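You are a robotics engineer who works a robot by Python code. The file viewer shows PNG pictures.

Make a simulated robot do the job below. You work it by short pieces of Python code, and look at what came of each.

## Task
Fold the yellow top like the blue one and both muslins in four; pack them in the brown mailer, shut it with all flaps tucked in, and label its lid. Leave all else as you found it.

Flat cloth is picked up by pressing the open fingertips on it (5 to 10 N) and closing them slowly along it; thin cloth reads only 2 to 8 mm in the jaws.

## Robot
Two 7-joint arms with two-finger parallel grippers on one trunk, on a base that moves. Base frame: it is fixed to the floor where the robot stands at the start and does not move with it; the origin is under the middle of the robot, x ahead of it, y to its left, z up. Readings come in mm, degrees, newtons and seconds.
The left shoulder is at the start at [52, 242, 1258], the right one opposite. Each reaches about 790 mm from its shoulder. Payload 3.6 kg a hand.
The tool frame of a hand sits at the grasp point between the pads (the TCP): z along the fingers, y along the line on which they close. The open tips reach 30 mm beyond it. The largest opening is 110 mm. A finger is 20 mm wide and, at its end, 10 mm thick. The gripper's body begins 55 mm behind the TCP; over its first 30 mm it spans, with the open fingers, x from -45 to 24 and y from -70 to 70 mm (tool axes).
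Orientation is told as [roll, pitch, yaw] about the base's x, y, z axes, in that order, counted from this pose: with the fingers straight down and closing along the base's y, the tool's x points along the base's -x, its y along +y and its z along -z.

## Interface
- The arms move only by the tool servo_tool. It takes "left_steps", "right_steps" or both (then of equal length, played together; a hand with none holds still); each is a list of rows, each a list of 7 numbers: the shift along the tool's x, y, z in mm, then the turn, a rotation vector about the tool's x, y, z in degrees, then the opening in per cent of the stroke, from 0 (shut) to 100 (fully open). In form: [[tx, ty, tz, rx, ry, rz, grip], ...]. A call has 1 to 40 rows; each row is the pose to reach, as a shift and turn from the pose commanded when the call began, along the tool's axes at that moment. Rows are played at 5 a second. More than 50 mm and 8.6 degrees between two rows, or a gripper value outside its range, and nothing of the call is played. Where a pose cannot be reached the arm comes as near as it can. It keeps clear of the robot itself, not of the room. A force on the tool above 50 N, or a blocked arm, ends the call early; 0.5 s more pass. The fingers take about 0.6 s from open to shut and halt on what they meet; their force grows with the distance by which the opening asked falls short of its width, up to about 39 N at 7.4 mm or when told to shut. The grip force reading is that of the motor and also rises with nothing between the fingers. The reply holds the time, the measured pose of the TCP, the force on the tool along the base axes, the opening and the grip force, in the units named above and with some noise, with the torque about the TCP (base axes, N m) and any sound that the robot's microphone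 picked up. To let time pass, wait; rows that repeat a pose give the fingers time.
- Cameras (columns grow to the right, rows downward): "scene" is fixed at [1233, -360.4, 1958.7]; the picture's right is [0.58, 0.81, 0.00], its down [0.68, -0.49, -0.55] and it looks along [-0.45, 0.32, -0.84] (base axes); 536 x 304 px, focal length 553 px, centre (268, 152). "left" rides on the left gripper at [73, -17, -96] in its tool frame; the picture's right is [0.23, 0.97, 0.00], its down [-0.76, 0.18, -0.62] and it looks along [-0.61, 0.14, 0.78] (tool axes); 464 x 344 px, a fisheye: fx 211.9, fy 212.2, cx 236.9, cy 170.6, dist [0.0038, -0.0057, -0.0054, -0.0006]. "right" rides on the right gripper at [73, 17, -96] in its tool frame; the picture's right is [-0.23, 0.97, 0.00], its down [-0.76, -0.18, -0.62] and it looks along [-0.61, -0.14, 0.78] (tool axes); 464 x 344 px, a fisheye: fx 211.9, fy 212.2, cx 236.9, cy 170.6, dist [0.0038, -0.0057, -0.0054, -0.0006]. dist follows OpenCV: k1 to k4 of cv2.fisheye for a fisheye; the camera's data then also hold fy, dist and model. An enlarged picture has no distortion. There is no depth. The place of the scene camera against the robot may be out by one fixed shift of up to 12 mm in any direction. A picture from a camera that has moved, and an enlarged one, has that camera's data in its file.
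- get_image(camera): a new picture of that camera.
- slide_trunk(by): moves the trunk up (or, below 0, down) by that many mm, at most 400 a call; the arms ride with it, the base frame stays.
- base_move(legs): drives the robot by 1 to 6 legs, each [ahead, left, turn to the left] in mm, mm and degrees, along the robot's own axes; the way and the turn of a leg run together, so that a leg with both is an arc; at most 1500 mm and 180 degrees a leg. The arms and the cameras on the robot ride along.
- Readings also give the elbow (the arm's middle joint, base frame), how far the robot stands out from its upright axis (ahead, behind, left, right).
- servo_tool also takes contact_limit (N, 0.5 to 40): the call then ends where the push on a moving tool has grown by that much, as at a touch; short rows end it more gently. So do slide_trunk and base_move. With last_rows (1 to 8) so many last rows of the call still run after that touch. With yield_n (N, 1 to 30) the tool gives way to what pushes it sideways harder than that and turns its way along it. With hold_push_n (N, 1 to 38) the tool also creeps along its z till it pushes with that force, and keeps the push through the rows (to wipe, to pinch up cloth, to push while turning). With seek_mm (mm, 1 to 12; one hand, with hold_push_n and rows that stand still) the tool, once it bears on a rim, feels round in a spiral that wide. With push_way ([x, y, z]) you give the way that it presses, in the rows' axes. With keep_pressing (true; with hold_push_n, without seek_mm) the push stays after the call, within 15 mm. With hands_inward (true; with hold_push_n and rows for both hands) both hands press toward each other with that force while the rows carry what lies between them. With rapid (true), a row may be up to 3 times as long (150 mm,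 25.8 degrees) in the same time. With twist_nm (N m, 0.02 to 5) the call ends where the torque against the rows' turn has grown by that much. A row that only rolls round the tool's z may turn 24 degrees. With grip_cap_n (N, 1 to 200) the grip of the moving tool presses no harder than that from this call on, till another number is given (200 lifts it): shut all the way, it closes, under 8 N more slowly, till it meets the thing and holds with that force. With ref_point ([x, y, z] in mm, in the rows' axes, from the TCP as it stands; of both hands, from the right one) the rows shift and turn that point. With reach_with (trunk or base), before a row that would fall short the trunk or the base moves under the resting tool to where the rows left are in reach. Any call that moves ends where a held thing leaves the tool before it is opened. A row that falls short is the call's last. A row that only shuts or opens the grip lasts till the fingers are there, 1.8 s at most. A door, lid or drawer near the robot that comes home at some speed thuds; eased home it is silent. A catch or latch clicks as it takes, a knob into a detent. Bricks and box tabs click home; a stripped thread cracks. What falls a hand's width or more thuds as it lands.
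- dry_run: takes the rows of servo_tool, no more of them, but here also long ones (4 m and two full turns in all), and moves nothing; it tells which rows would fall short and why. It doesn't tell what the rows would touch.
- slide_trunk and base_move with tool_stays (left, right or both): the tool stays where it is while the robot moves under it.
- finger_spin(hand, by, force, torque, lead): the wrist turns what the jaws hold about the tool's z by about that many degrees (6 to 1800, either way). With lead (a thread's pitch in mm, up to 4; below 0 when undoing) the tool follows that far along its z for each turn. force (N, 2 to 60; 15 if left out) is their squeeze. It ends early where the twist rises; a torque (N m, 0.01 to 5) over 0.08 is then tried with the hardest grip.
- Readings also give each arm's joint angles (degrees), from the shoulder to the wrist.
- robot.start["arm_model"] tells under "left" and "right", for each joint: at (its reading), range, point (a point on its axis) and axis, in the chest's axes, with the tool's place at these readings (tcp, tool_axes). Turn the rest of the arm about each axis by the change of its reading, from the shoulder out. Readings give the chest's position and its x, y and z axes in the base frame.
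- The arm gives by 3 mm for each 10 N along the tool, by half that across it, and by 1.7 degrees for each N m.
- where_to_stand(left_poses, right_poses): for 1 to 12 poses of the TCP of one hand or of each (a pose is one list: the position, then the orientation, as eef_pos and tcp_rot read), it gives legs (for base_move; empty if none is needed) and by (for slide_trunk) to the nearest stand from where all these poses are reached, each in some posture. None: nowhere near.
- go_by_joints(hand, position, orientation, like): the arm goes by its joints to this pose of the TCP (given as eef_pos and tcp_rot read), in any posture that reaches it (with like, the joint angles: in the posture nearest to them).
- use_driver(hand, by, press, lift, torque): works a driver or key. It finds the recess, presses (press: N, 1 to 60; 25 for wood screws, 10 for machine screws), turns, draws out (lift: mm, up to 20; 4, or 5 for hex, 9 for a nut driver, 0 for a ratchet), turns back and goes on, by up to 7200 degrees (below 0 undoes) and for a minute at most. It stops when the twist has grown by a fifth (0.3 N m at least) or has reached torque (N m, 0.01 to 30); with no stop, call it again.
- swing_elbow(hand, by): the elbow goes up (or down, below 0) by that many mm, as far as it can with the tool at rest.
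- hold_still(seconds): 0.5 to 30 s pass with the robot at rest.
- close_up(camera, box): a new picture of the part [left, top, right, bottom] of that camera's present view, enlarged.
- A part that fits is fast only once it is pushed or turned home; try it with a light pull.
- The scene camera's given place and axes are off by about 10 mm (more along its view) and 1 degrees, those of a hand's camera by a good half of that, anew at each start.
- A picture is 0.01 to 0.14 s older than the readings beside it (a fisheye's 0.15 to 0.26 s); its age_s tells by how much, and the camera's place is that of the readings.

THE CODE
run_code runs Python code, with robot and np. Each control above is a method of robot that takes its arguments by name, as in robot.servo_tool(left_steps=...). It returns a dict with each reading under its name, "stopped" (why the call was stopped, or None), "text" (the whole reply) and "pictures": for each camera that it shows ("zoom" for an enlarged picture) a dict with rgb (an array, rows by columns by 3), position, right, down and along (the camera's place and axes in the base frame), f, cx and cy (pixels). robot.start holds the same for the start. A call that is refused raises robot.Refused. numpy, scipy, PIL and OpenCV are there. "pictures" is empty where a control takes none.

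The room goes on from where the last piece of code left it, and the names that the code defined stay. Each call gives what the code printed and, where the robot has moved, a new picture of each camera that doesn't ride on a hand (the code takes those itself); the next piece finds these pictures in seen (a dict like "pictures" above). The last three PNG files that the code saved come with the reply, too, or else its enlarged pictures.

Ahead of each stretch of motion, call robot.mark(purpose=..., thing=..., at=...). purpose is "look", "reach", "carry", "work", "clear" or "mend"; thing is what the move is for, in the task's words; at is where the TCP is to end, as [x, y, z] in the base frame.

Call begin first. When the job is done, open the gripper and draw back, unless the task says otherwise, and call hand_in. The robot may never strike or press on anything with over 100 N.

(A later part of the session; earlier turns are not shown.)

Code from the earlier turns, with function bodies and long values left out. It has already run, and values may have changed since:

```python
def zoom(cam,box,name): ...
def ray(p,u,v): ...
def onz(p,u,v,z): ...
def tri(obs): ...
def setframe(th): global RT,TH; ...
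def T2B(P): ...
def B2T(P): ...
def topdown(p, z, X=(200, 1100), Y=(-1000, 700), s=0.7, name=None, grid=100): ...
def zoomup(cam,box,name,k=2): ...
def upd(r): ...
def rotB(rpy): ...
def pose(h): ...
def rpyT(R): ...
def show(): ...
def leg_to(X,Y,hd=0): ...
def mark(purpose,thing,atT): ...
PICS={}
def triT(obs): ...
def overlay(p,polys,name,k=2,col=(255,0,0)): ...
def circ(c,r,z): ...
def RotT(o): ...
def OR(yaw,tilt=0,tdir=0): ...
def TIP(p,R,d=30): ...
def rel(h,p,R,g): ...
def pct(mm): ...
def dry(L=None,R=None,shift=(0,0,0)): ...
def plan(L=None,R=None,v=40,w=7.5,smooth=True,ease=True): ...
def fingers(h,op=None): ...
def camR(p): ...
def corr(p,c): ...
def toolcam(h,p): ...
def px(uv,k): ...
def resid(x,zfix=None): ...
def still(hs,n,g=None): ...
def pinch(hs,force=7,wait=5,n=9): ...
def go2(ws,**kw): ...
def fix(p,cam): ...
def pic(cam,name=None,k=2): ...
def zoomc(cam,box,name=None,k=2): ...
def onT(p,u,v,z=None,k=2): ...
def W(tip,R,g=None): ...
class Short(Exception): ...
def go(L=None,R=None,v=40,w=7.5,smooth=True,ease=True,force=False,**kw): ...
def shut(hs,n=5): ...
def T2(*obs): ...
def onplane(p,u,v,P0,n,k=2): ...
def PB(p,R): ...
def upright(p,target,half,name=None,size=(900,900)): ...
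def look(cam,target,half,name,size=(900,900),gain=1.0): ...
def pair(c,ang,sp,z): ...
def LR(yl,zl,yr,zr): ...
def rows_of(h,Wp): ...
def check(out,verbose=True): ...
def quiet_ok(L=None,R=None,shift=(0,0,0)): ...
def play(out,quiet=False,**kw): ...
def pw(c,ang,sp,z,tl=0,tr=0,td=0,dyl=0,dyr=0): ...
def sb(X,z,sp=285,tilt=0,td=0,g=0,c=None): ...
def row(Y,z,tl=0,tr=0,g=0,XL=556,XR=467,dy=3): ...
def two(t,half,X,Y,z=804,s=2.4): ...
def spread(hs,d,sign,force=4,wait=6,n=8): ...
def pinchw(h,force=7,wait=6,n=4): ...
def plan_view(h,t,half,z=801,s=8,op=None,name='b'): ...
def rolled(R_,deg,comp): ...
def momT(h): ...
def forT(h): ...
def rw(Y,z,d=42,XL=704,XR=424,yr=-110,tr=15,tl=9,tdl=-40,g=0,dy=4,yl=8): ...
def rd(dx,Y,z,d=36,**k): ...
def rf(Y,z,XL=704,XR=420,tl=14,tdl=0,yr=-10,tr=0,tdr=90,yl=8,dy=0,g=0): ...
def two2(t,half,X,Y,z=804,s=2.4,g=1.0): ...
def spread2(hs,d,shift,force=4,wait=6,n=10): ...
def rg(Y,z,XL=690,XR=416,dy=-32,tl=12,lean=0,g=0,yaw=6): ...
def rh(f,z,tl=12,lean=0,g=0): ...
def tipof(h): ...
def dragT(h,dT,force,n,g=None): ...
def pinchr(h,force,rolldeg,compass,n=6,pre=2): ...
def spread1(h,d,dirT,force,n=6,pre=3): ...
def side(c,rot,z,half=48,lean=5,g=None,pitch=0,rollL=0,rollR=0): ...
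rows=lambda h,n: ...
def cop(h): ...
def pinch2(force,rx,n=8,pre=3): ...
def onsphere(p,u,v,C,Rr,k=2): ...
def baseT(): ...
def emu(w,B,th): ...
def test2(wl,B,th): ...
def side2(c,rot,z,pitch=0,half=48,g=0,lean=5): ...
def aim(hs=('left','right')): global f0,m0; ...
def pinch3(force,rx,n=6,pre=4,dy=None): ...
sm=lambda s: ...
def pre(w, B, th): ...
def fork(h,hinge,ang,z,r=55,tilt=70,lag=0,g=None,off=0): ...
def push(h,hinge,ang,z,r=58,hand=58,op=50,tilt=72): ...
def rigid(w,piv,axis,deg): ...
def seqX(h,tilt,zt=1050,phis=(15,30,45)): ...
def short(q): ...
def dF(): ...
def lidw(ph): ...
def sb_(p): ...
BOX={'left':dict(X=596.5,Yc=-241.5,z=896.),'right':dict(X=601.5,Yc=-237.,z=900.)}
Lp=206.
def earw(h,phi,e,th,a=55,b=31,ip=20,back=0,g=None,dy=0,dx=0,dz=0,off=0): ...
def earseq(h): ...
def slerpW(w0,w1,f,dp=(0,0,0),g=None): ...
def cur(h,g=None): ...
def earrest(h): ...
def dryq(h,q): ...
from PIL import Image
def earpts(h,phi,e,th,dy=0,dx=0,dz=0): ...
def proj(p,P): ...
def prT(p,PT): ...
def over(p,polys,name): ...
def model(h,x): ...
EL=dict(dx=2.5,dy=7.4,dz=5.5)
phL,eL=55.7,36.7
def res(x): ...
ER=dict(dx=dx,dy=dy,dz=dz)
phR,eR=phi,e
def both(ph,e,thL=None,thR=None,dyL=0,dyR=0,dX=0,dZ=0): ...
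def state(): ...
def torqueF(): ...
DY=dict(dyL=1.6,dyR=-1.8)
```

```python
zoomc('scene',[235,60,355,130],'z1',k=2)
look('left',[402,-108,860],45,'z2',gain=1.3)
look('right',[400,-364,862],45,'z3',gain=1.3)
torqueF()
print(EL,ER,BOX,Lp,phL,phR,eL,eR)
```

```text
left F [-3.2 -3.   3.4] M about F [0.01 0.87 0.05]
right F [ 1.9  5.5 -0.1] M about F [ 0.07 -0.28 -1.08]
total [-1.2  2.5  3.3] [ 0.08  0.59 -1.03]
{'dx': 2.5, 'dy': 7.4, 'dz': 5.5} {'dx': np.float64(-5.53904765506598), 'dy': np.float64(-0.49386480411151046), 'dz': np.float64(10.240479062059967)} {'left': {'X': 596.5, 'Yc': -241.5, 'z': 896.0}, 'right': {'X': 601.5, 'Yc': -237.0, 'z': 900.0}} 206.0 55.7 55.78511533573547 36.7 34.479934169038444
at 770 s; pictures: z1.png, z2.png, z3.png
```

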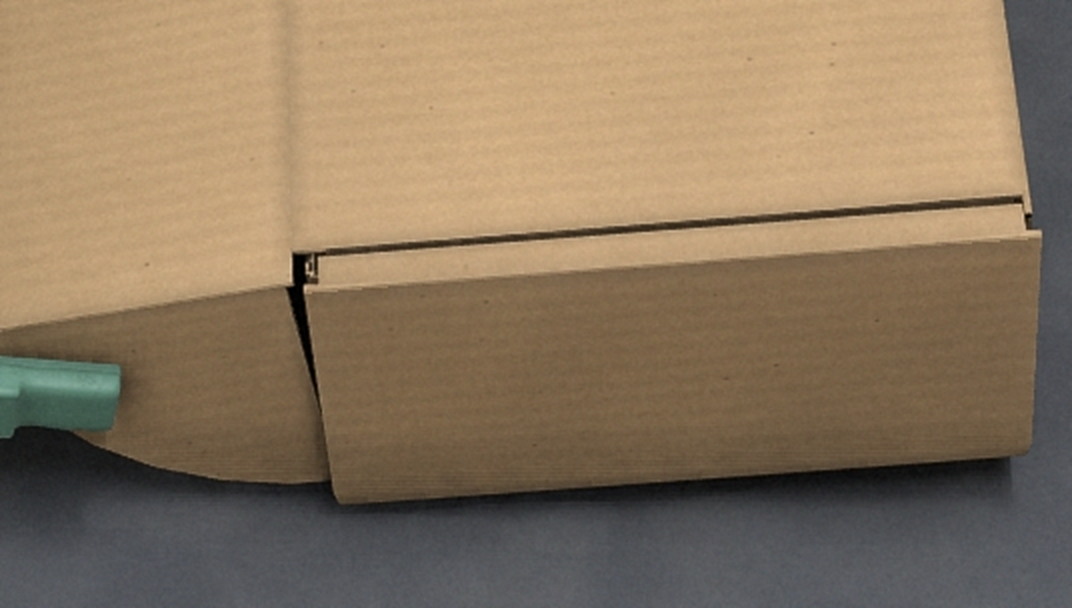

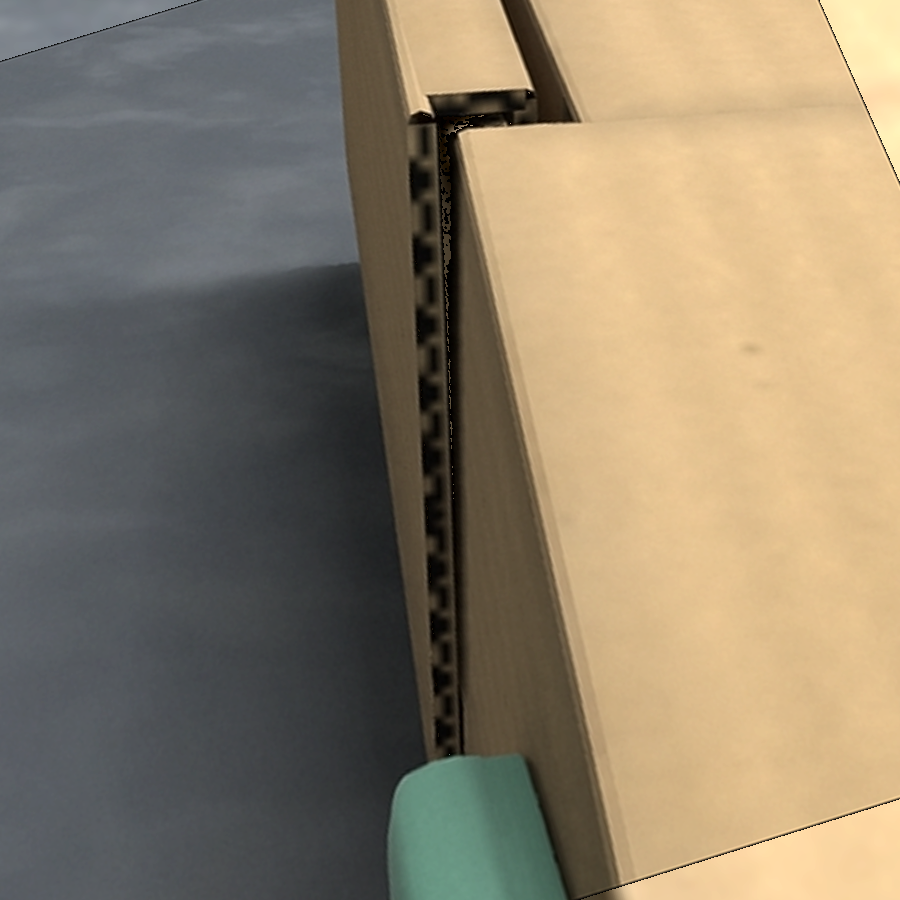

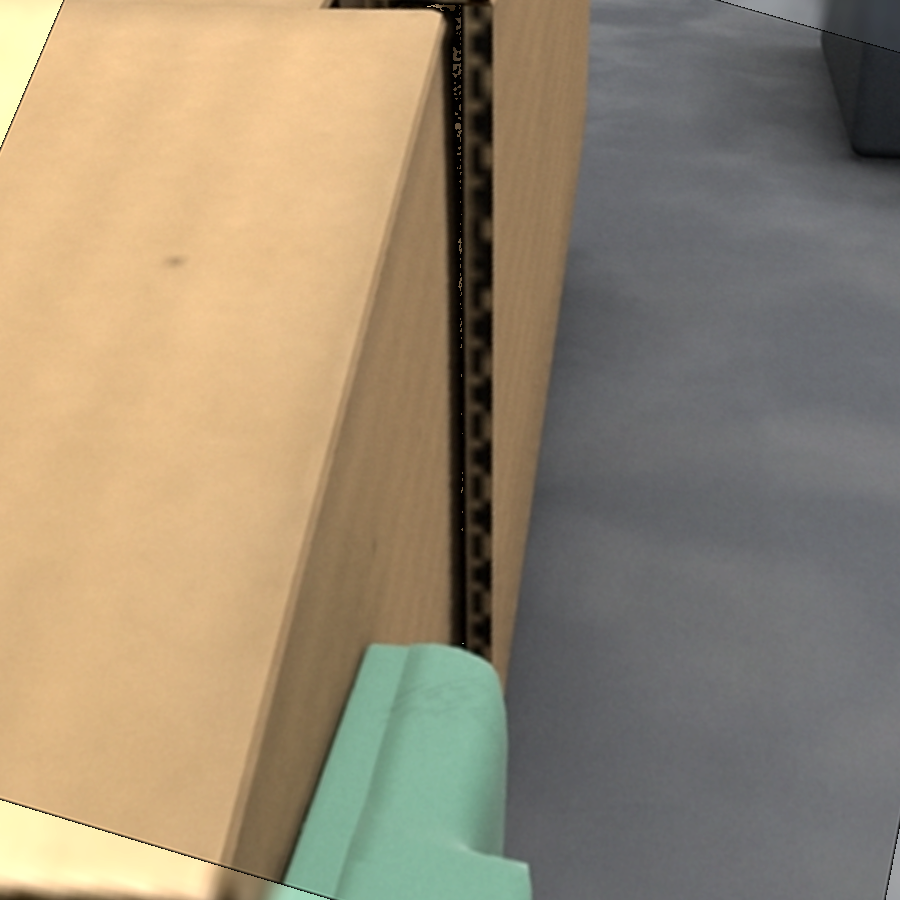

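```python
def rawzoom(cam,target,half,name,gain=1.0,k=2):
    p=pic(cam); o=B2T(p['position']); t=np.array(target,float); dist=np.linalg.norm(t-o)
    c=proj(p,T2B(t)); rad=np.arctan(half/dist)*p['f']
    z=zoomc(cam,[c[0]-rad,c[1]-rad*0.75,c[0]+rad,c[1]+rad*0.75])
    im=np.clip((z['rgb']/255.)**0.7*255*gain,0,255).astype(np.uint8)
    Image.fromarray(im).resize((im.shape[1]*k,im.shape[0]*k),Image.LANCZOS).save(name+'.png'); PICS[name]=z
    print(cam,'camera',o.round(1),'f',z['f'],im.shape,'dist',dist)
    return z
rawzoom('left',[405,-108,835],35,'z2',k=3)
rawzoom('right',[403,-364,838],35,'z3',k=3)
z=zoomc('scene',[245,90,305,124],'z1',k=2)
```

```text
left camera [249.4 -90.5 946.4] f 1194.7 (464, 464, 3) dist 192.1665255426444
right camera [ 241.9 -381.4  944.4] f 1216.2 (464, 464, 3) dist 193.84536524619008
at 770 s; pictures: z2.png, z3.png, z1.png
```

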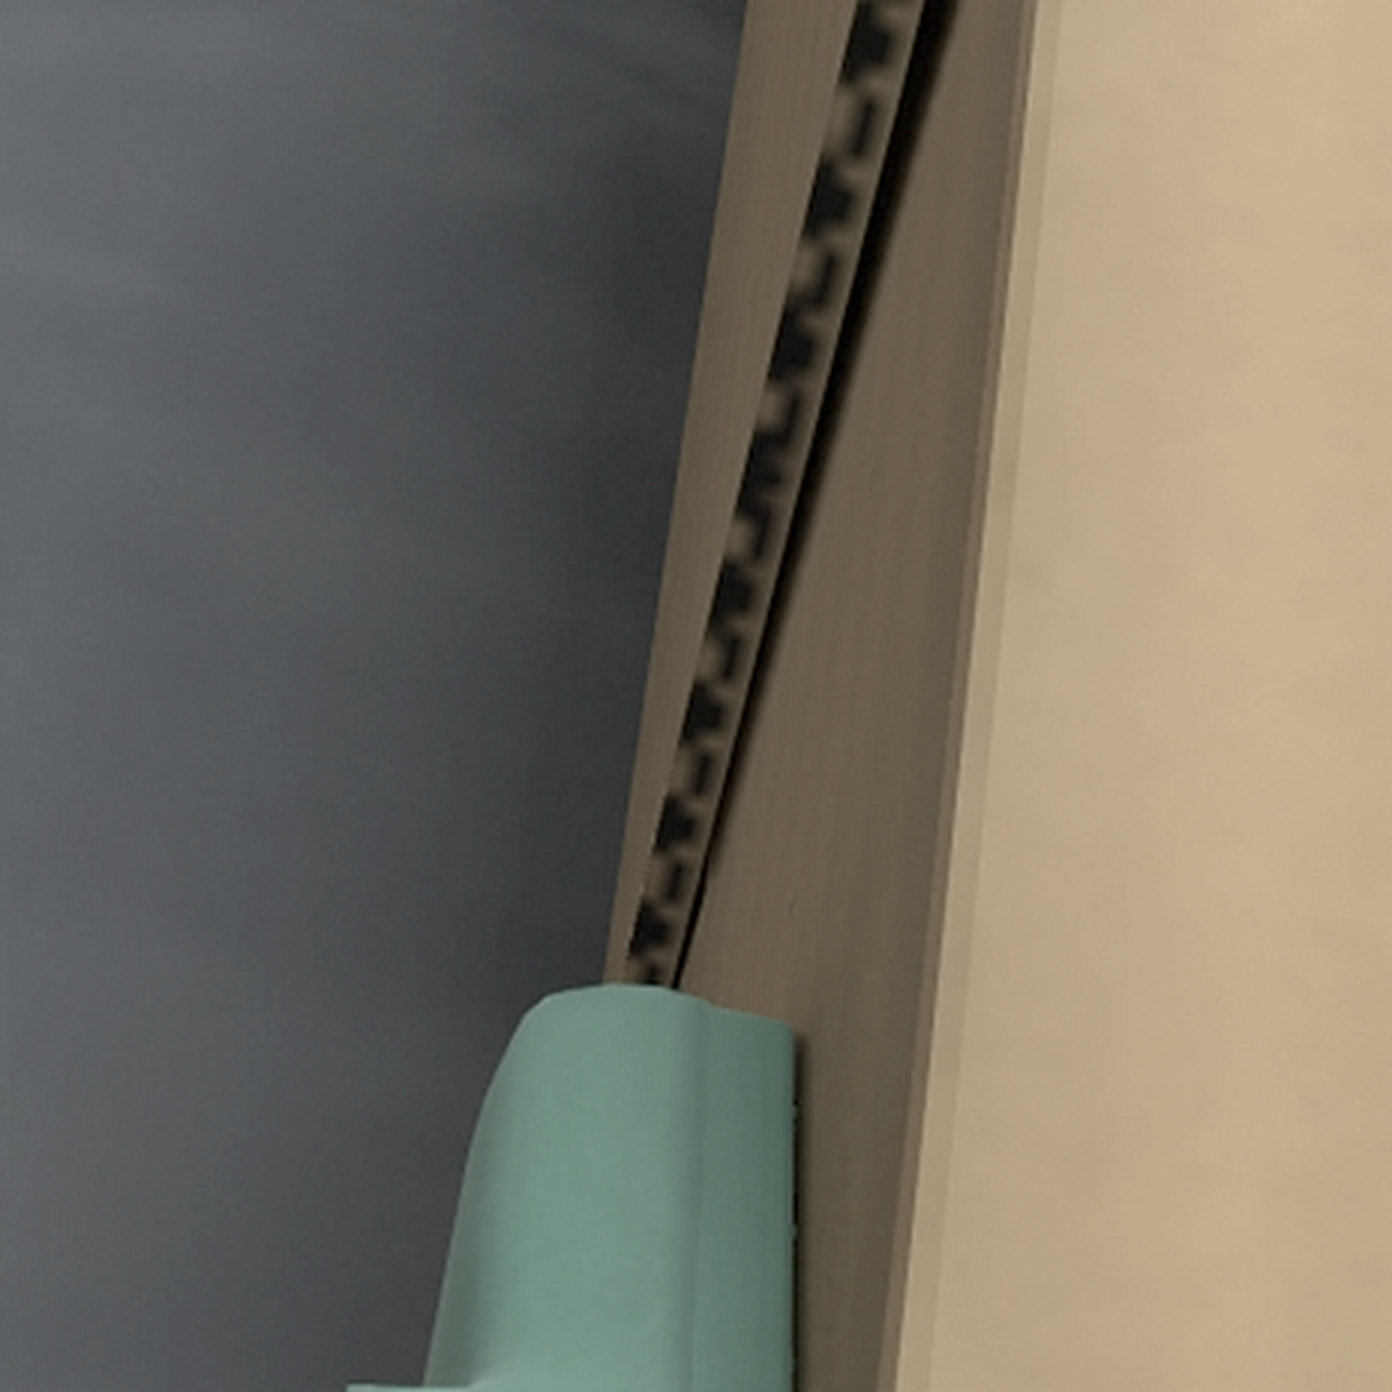

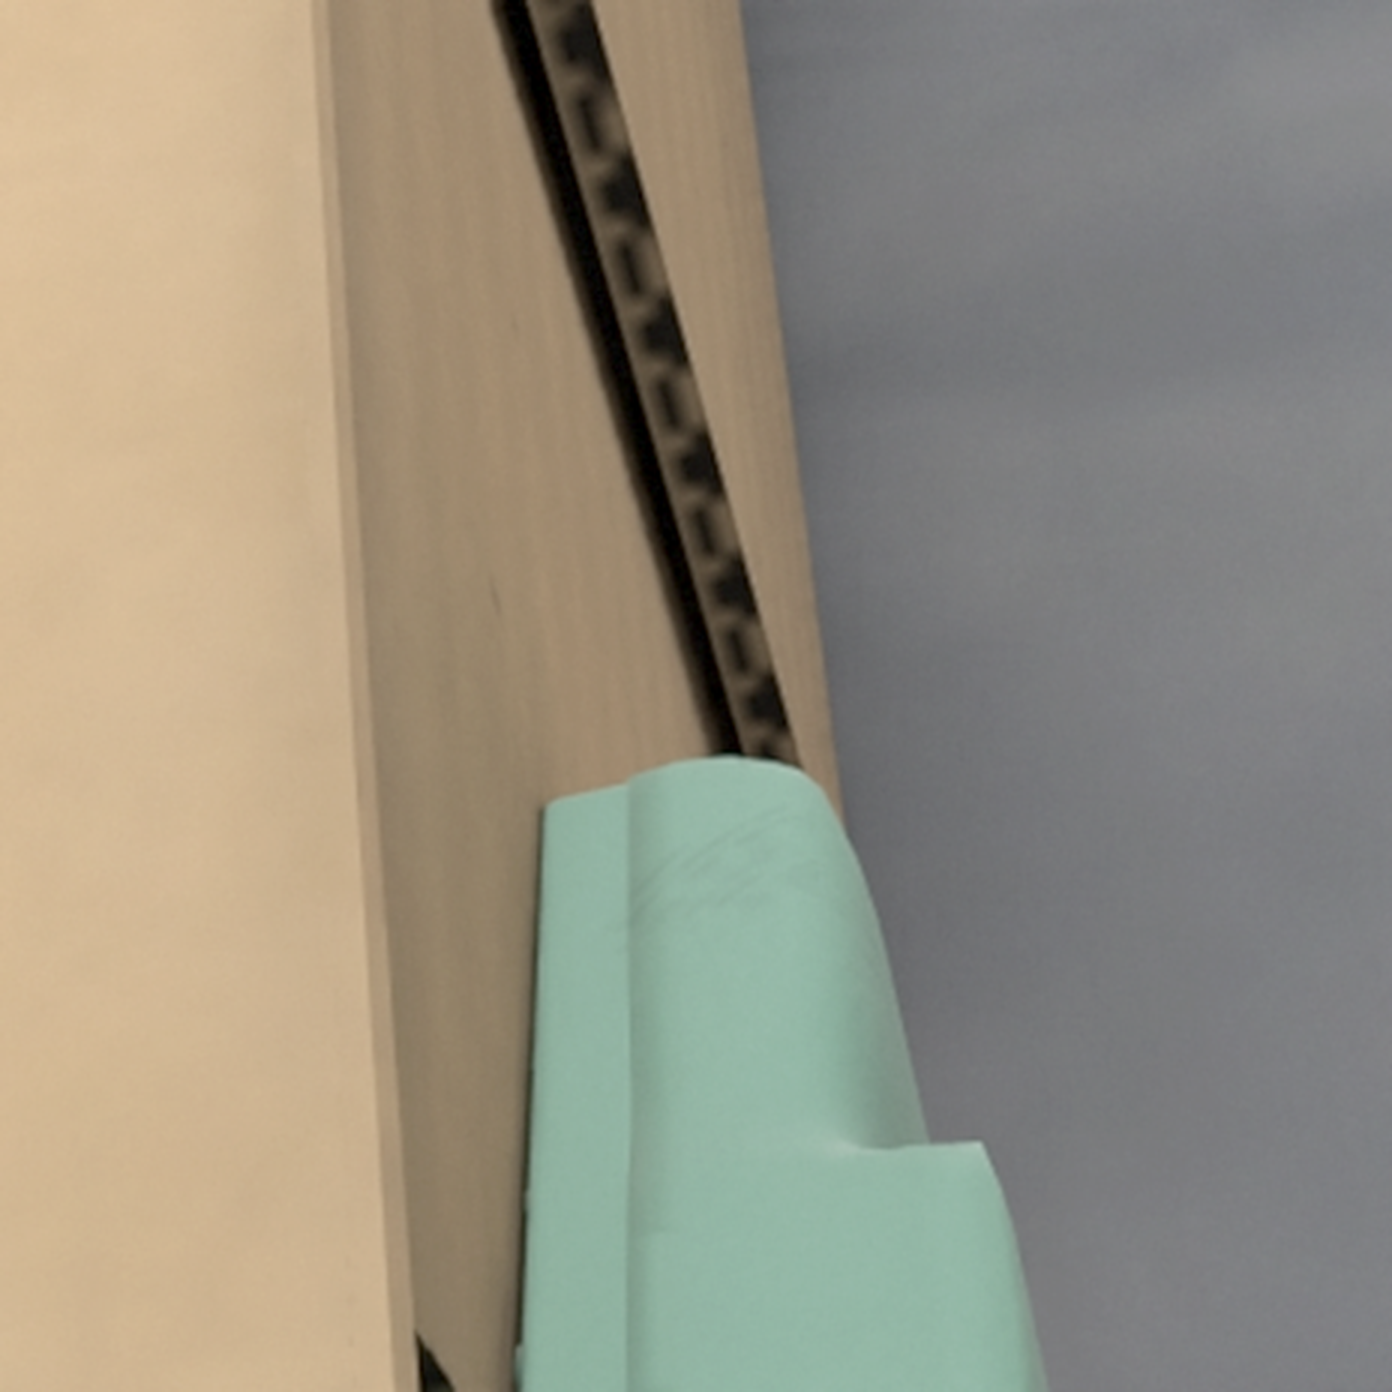

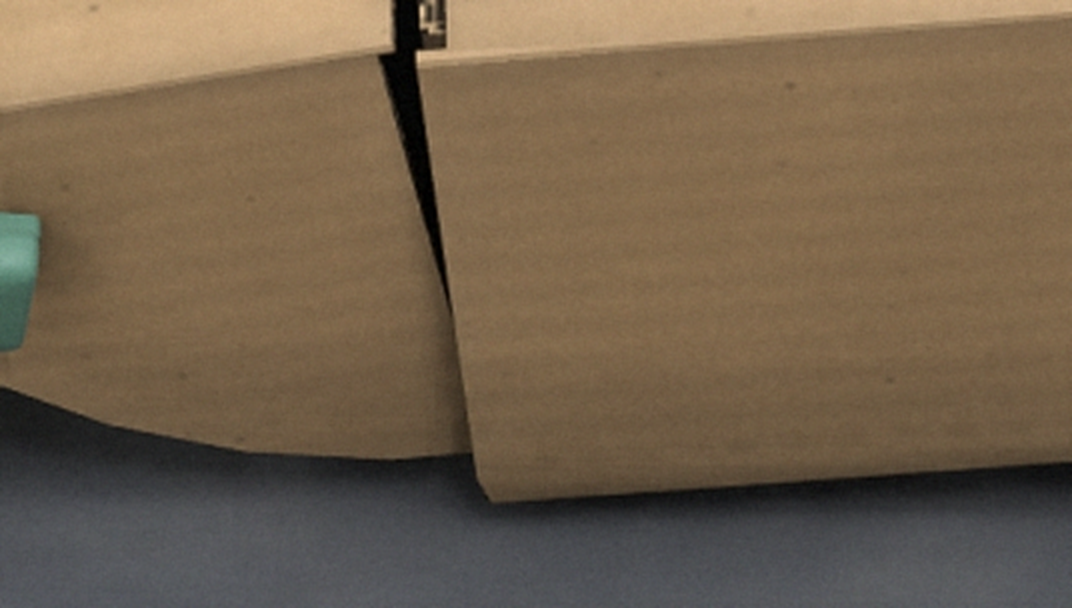

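```python
mark('mend','brown mailer, ears of the front flap',[320,-236,872])
def both2(ph,e,thL,thR,dzL=0,dzR=0,dyL=1.6,dyR=-1.8,dX=6):
    l=both(ph,e,thL=thL,thR=thR,dyL=dyL,dyR=dyR,dX=dX,dZ=dzL)[0]
    r=both(ph,e,thL=thL,thR=thR,dyL=dyL,dyR=dyR,dX=dX,dZ=dzR)[1]
    return (l,r)
go2([both2(90.5,-2,92.5,90.3,dzL=1.5,dyL=1.2,dyR=-1.6)],v=15,w=3)
show(); state(); torqueF()
robot.hold_still(seconds=0.5)
rawzoom('left',[405,-108,835],35,'z2',k=2)
rawzoom('right',[403,-364,838],35,'z3',k=2)
z=zoomc('scene',[235,60,355,130],'z1',k=2)
```

```text
!! ['stops so far: 1']
left [ 316.8 -109.5  876.6] [   8.3   70.4 -172.7] F [-2.2 -3.4  0.9] open 2.2 gf 38.9
right [ 314.3 -363.1  881.5] [ -0.8  73.1 179.1] F [ 2.1  4.1 -0.4] open 2.2 gf 38.9
base [-120. -237.] -0.1 chest [ -89. -238. 1263.] stop None t 771.6
left [ 316.8 -109.5  876.6] [   8.3   70.4 -172.7] F [-2.2 -3.4  0.9] open 2.2 gf 38.9
right [ 314.3 -363.1  881.5] [ -0.8  73.1 179.1] F [ 2.1  4.1 -0.4] open 2.2 gf 38.9
base [-120. -237.] -0.1 chest [ -89. -238. 1263.] stop None t 771.6
[('left', 'e', np.float64(-0.6), 'F', [399.7, -110.2, 900.2], 'phi', np.float64(90.4)), ('right', 'e', np.float64(-3.1), 'F', [396.1, -363.2, 908.7], 'phi', np.float64(90.4))]
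left F [-2.2 -3.4  0.9] M about F [0.06 0.74 0.02]
right F [ 2.1  4.1 -0.4] M about F [-0.01 -0.41 -1.11]
total [-0.1  0.7  0.5] [ 0.05  0.33 -1.09]
left camera [257.3 -89.  971.7] f 1257.3 (464, 464, 3) dist 202.1781067536267
right camera [ 248.  -381.1  968.9] f 1278.9 (464, 464, 3) dist 203.59038853950025
at 772 s; pictures: scene, z2.png, z3.png, z1.png
```

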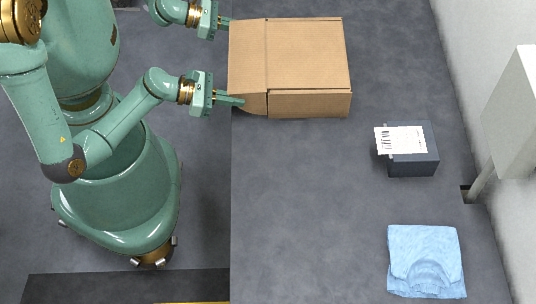

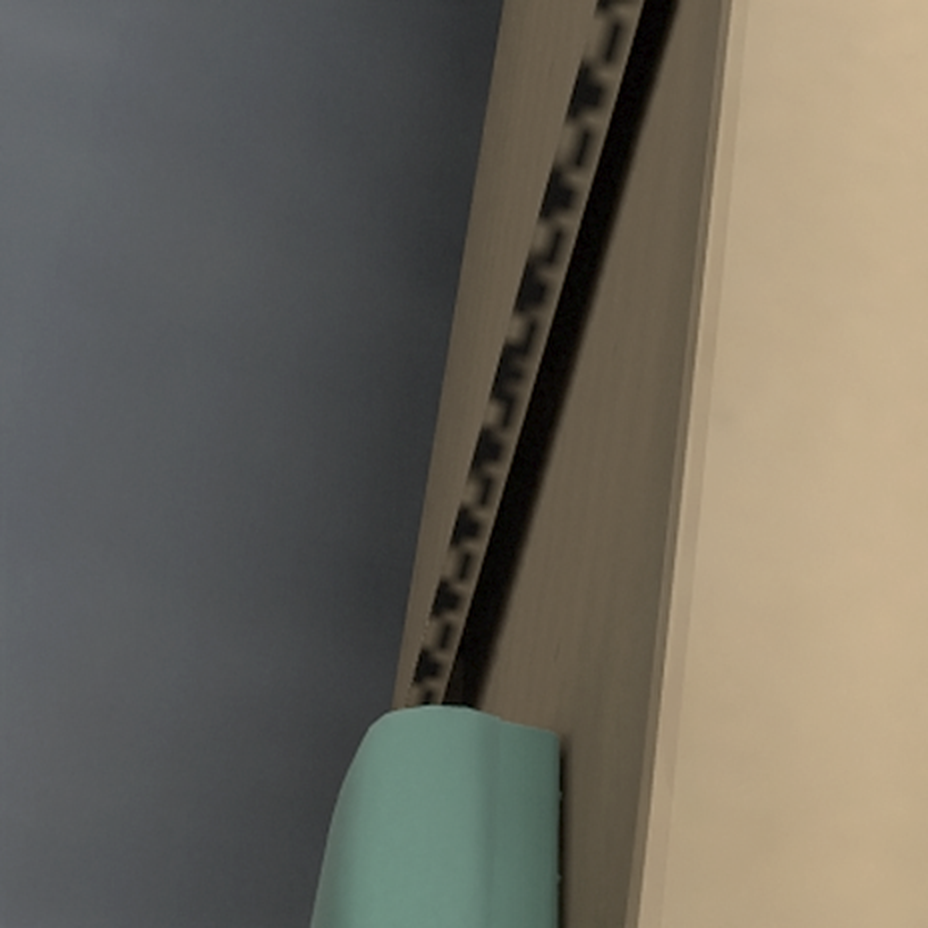

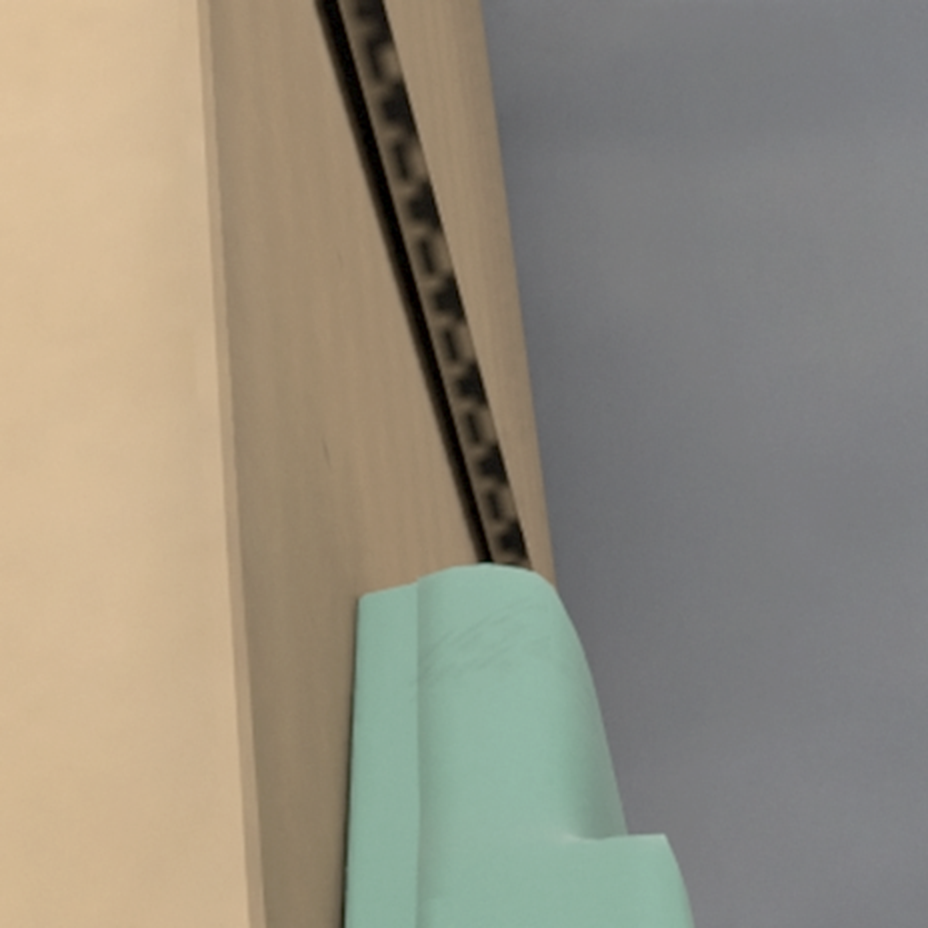

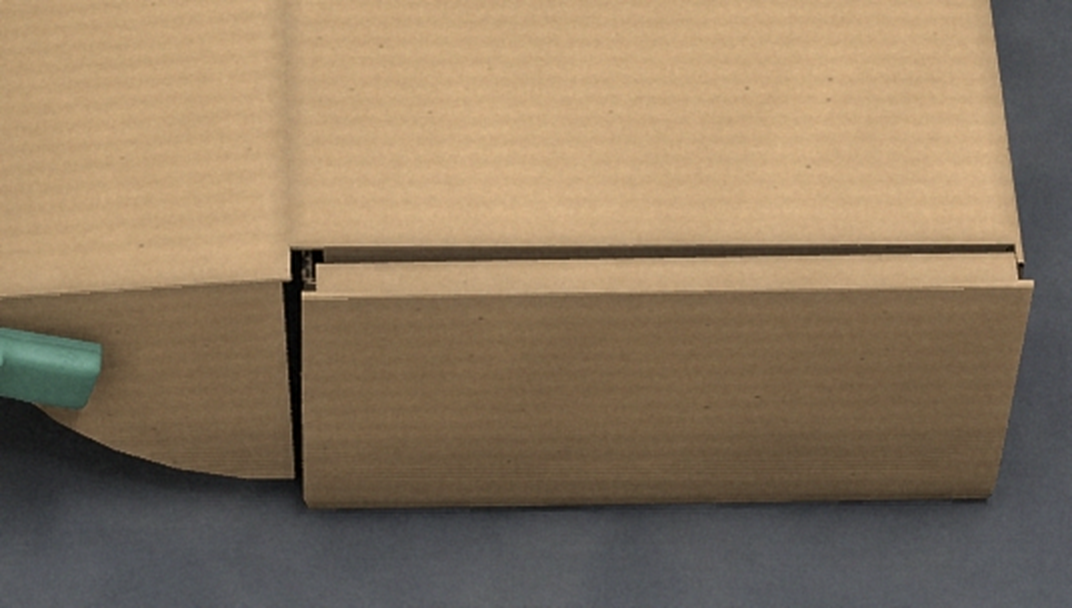

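```python
mark('work','brown mailer, ears of the front flap',[318,-236,875])
go2([both2(90.5,-3.3,91.7,90.5,dzL=1.3,dyL=1.4,dyR=-1.6)],v=15,w=3)
state(); torqueF()
def slots(k=2):
    rawzoom('left',[405,-108,835],35,'z2',k=k)
    rawzoom('right',[403,-364,838],35,'z3',k=k)
    a=Image.open('z2.png'); b=Image.open('z3.png'); c=Image.new('RGB',(a.width+b.width,a.height)); c.paste(a,(0,0)); c.paste(b,(a.width,0))
    import os; os.remove('z2.png'); os.remove('z3.png'); c.save('zz.png')
    zoomc('scene',[235,60,355,130],'z1',k=2)
slots()
```

```text
!! ['stops so far: 1']
left [ 316.4 -109.3  875.7] [   5.    71.8 -175.4] F [-1.2 -2.6  0.9] open 2.2 gf 39.3
right [ 315.  -363.4  878.3] [ -1.7  74.3 178.4] F [1.6 2.8 0.2] open 2.2 gf 38.6
base [-120. -237.] -0.1 chest [ -89. -239. 1263.] stop None t 772.7
[('left', 'e', np.float64(-1.9), 'F', [398.8, -109.7, 901.1], 'phi', np.float64(90.1)), ('right', 'e', np.float64(-4.3), 'F', [396.2, -363.3, 907.2], 'phi', np.float64(90.8))]
left F [-1.2 -2.6  0.9] M about F [ 0.03  0.72 -0.04]
right F [1.6 2.8 0.2] M about F [-0.01 -0.21 -0.88]
total [0.5 0.2 1.1] [ 0.01  0.51 -0.91]
left camera [254.9 -91.2 969.7] f 1278.9 (464, 464, 3) dist 202.4150824169756
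right camera [ 247.  -381.8  964.5] f 1261.5 (464, 464, 3) dist 201.6474640688237
at 773 s; pictures: scene, zz.png, z1.png
```

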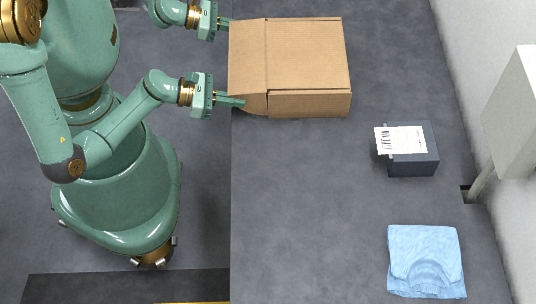

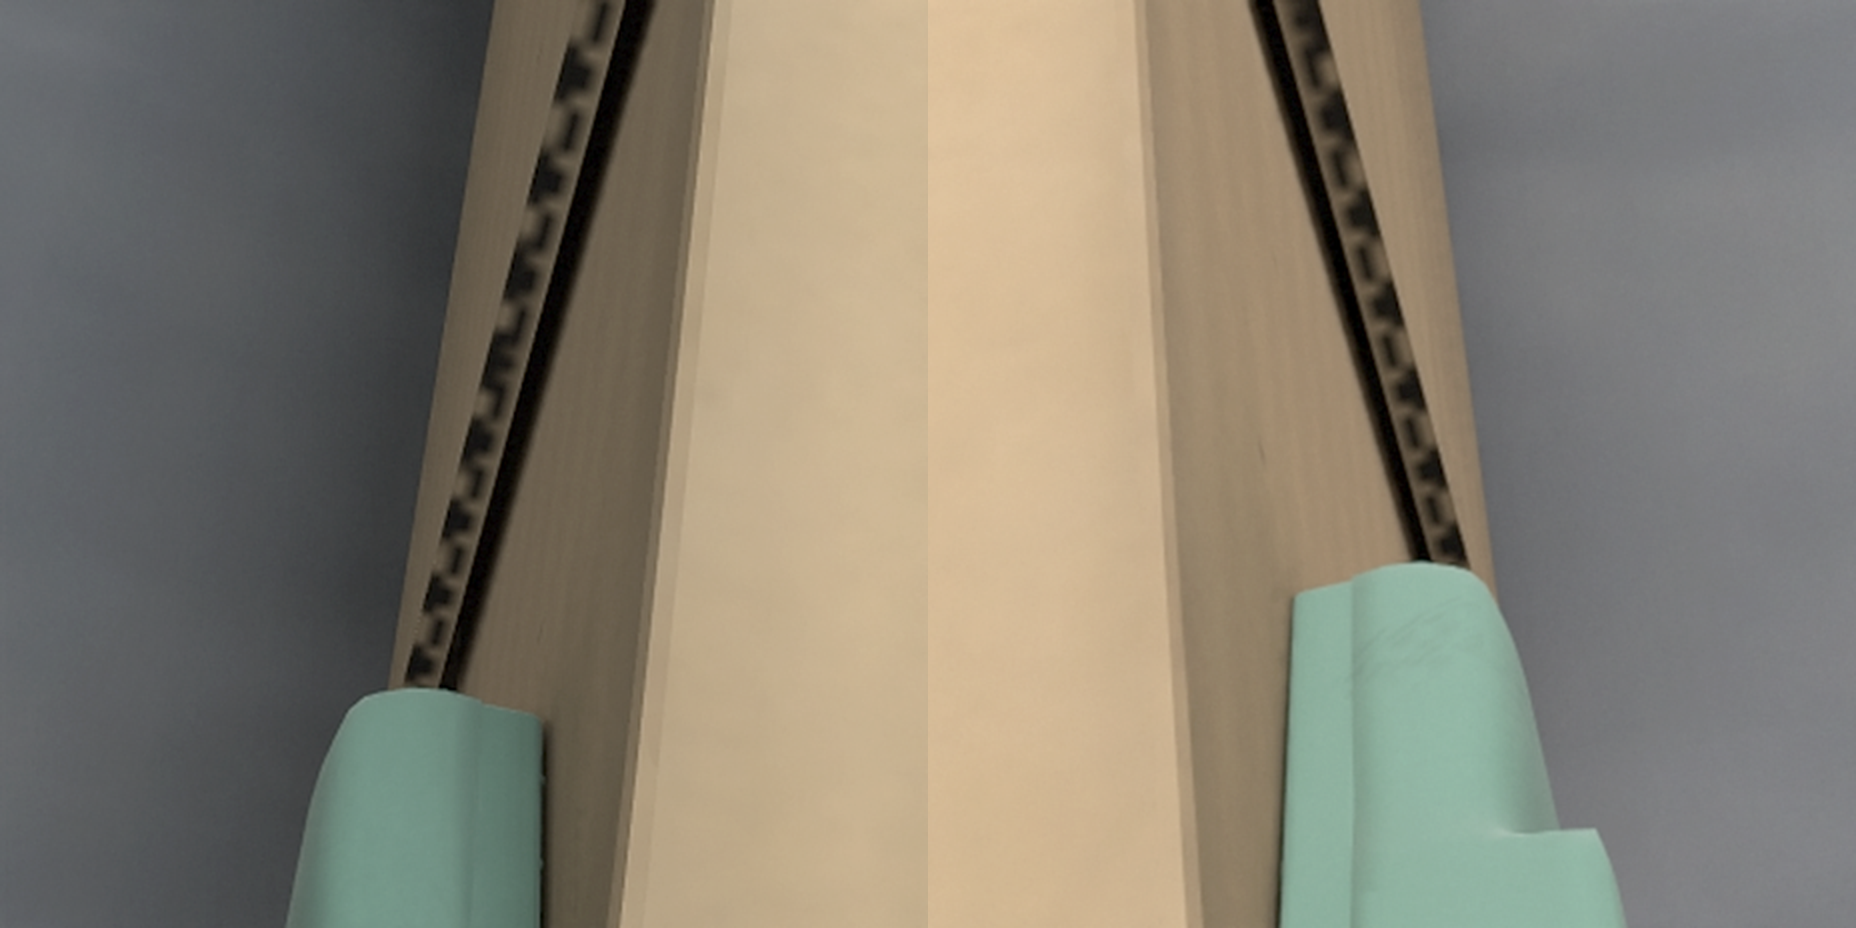

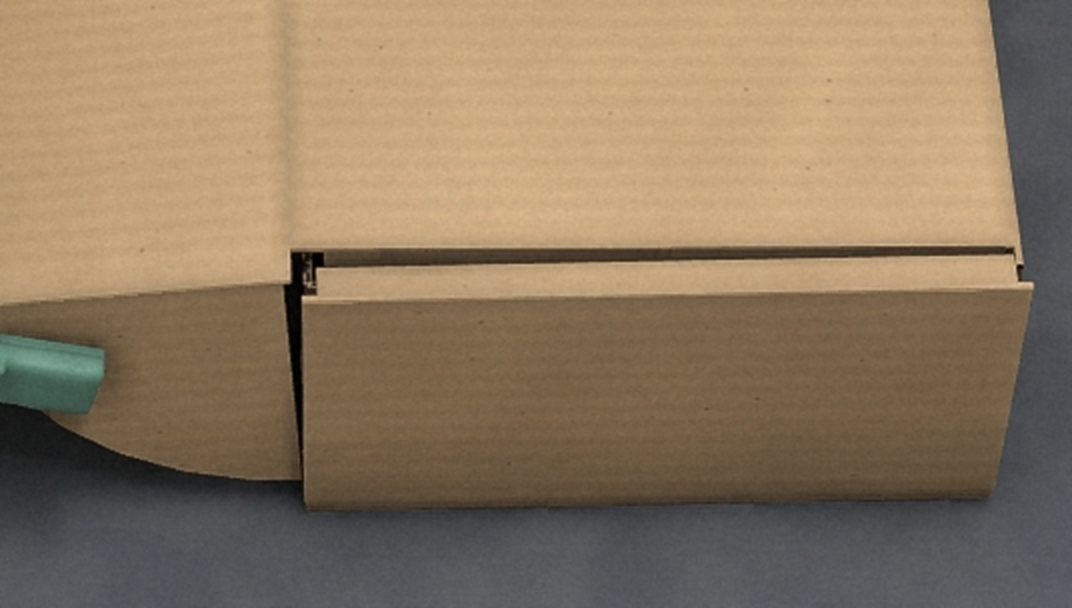

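```python
go2([both2(90.5,-6.3,91.7,90.5,dzL=1.0,dyL=1.4,dyR=-1.6),both2(90.5,-9.5,91.7,90.5,dzL=1.0,dyL=1.4,dyR=-1.6)],v=12,w=3)
state(); torqueF()
slots()
```

```text
!! ['stops so far: 1']
left [ 319.8 -109.3  865.9] [   7.3   78.4 -172.9] F [-3.5 -0.8  2.3] open 2.2 gf 38.5
right [ 318.2 -363.2  871.7] [ -4.2  80.9 175.9] F [2.  1.9 0.1] open 2.2 gf 38.7
base [-120. -237.] -0.1 chest [ -89. -238. 1263.] stop None t 773.9
[('left', 'e', np.float64(-8.5), 'F', [398.7, -109.4, 900.7], 'phi', np.float64(90.2)), ('right', 'e', np.float64(-10.9), 'F', [395.6, -363.2, 909.8], 'phi', np.float64(90.1))]
left F [-3.5 -0.8  2.3] M about F [ 0.07  0.96 -0.34]
right F [2.  1.9 0.1] M about F [ 0.06 -0.33 -0.9 ]
total [-1.5  1.2  2.4] [ 0.13  0.63 -1.24]
left camera [247.8 -91.6 952.5] f 1234.3 (464, 464, 3) dist 196.9301466938994
right camera [ 240.8 -382.1  949.1] f 1253.0 (464, 464, 3) dist 197.421435877247
at 774 s; pictures: scene, zz.png, z1.png
```

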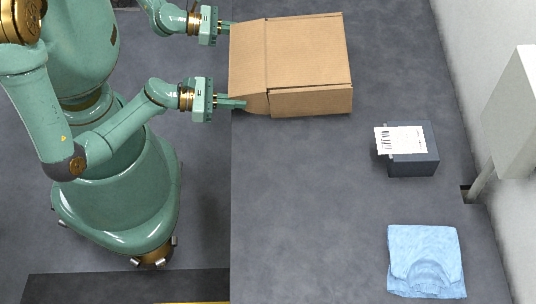

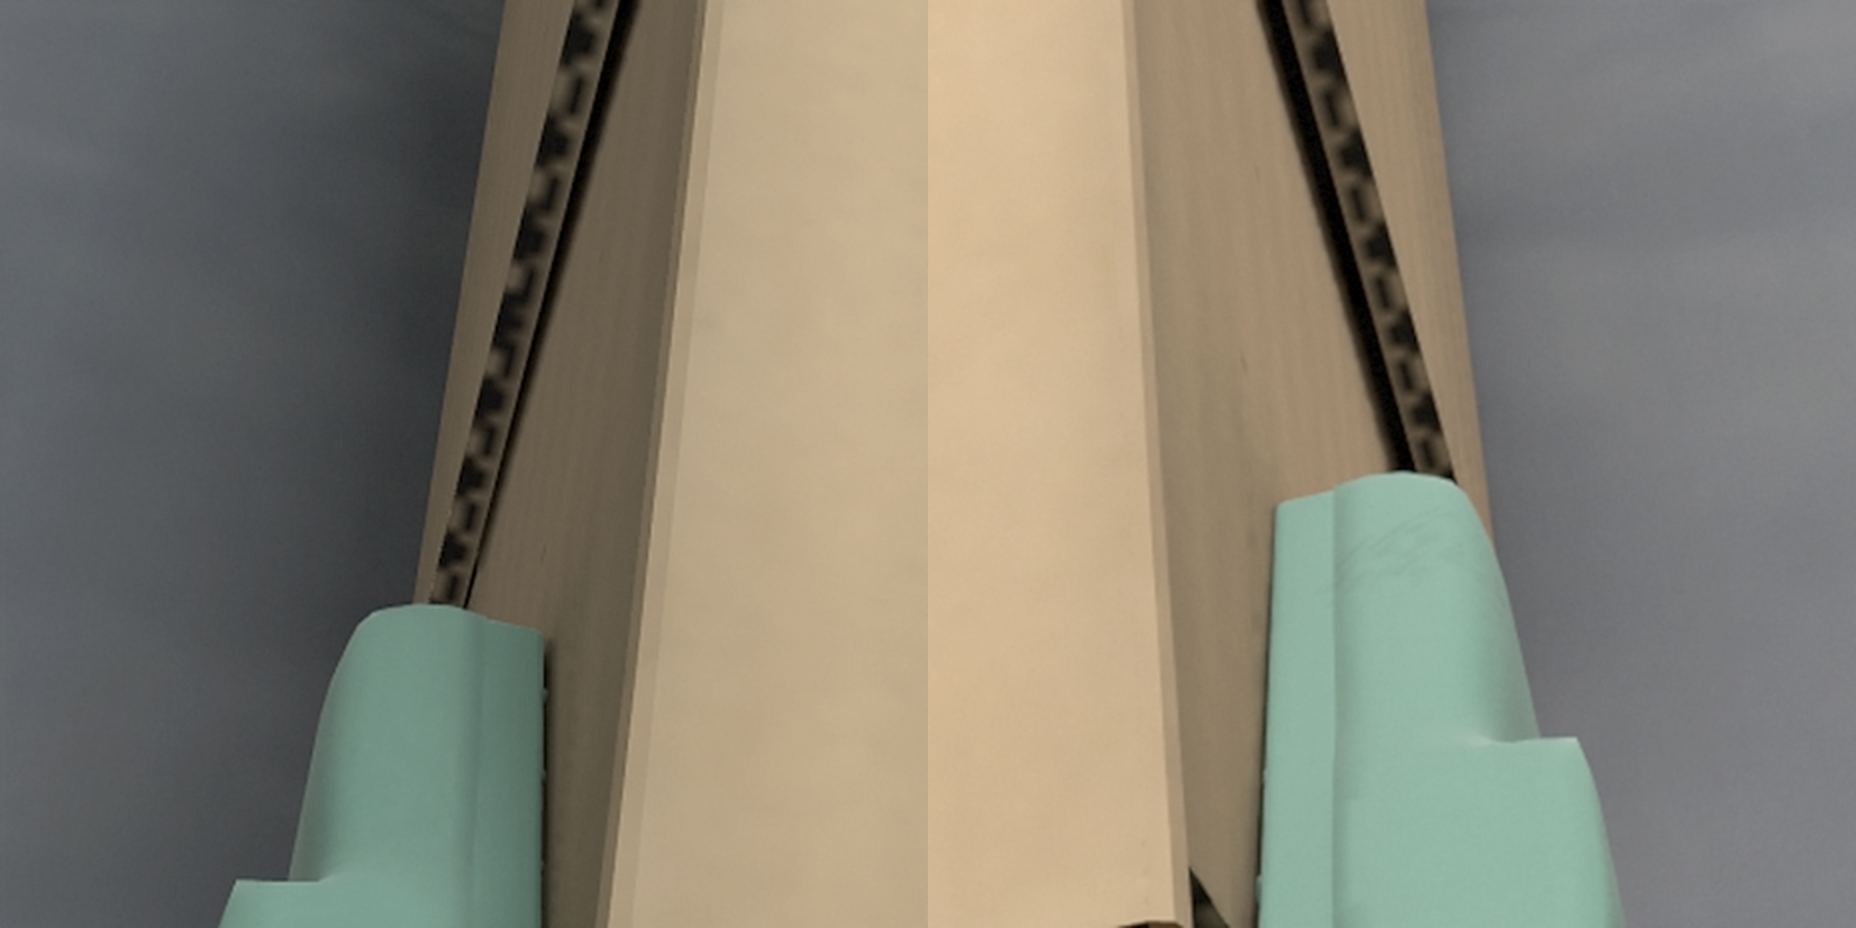

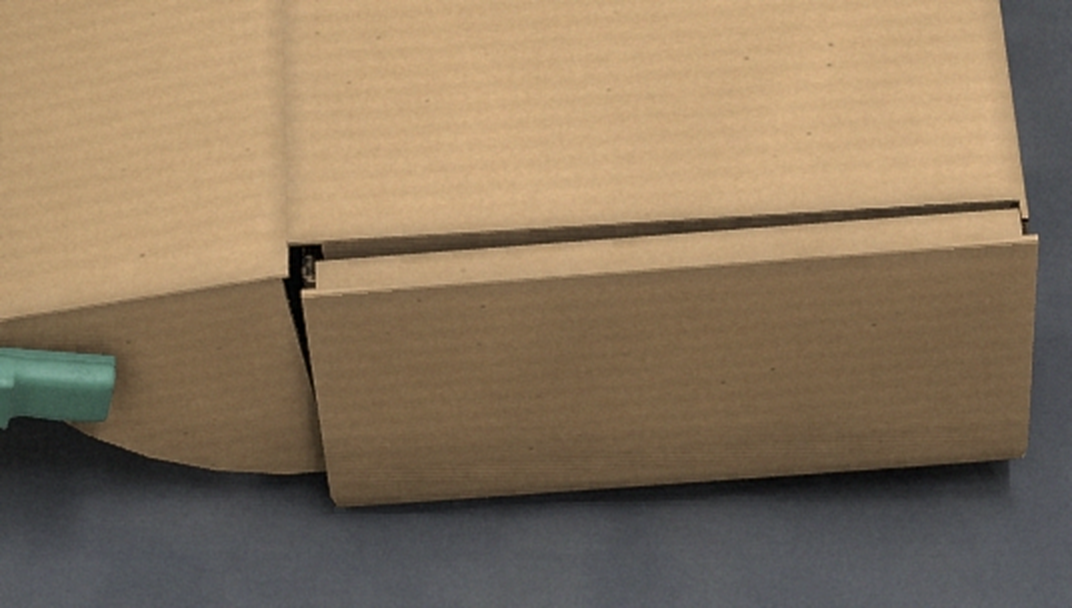

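```python
go2([both2(90.7,-9.5,91.0,88.3,dzL=1.5,dyL=1.8,dyR=-2.6)],v=12,w=3)
state(); torqueF()
slots()
```

```text
!! ['stops so far: 1']
left [ 320.2 -109.1  865.2] [   6.3   78.4 -174.1] F [-3.6 -2.9  0.6] open 2.2 gf 39.0
right [ 317.7 -363.6  870.6] [   6.3   80.8 -174. ] F [1.4 4.4 0.6] open 2.2 gf 38.9
base [-120. -237.] -0.1 chest [ -89. -238. 1263.] stop None t 774.7
[('left', 'e', np.float64(-8.5), 'F', [399.1, -109.4, 899.9], 'phi', np.float64(90.4)), ('right', 'e', np.float64(-10.9), 'F', [395.2, -363.8, 908.6], 'phi', np.float64(90.5))]
left F [-3.6 -2.9  0.6] M about F [ 0.02  0.83 -0.06]
right F [1.4 4.4 0.6] M about F [ 0.45 -0.31 -1.08]
total [-2.2  1.5  1.2] [ 0.47  0.52 -1.14]
left camera [248.  -91.5 951.9] f 1232.3 (464, 464, 3) dist 196.4494319831335
right camera [ 240.5 -379.6  948.8] f 1253.0 (464, 464, 3) dist 197.2410263949225
at 775 s; pictures: scene, zz.png, z1.png
```

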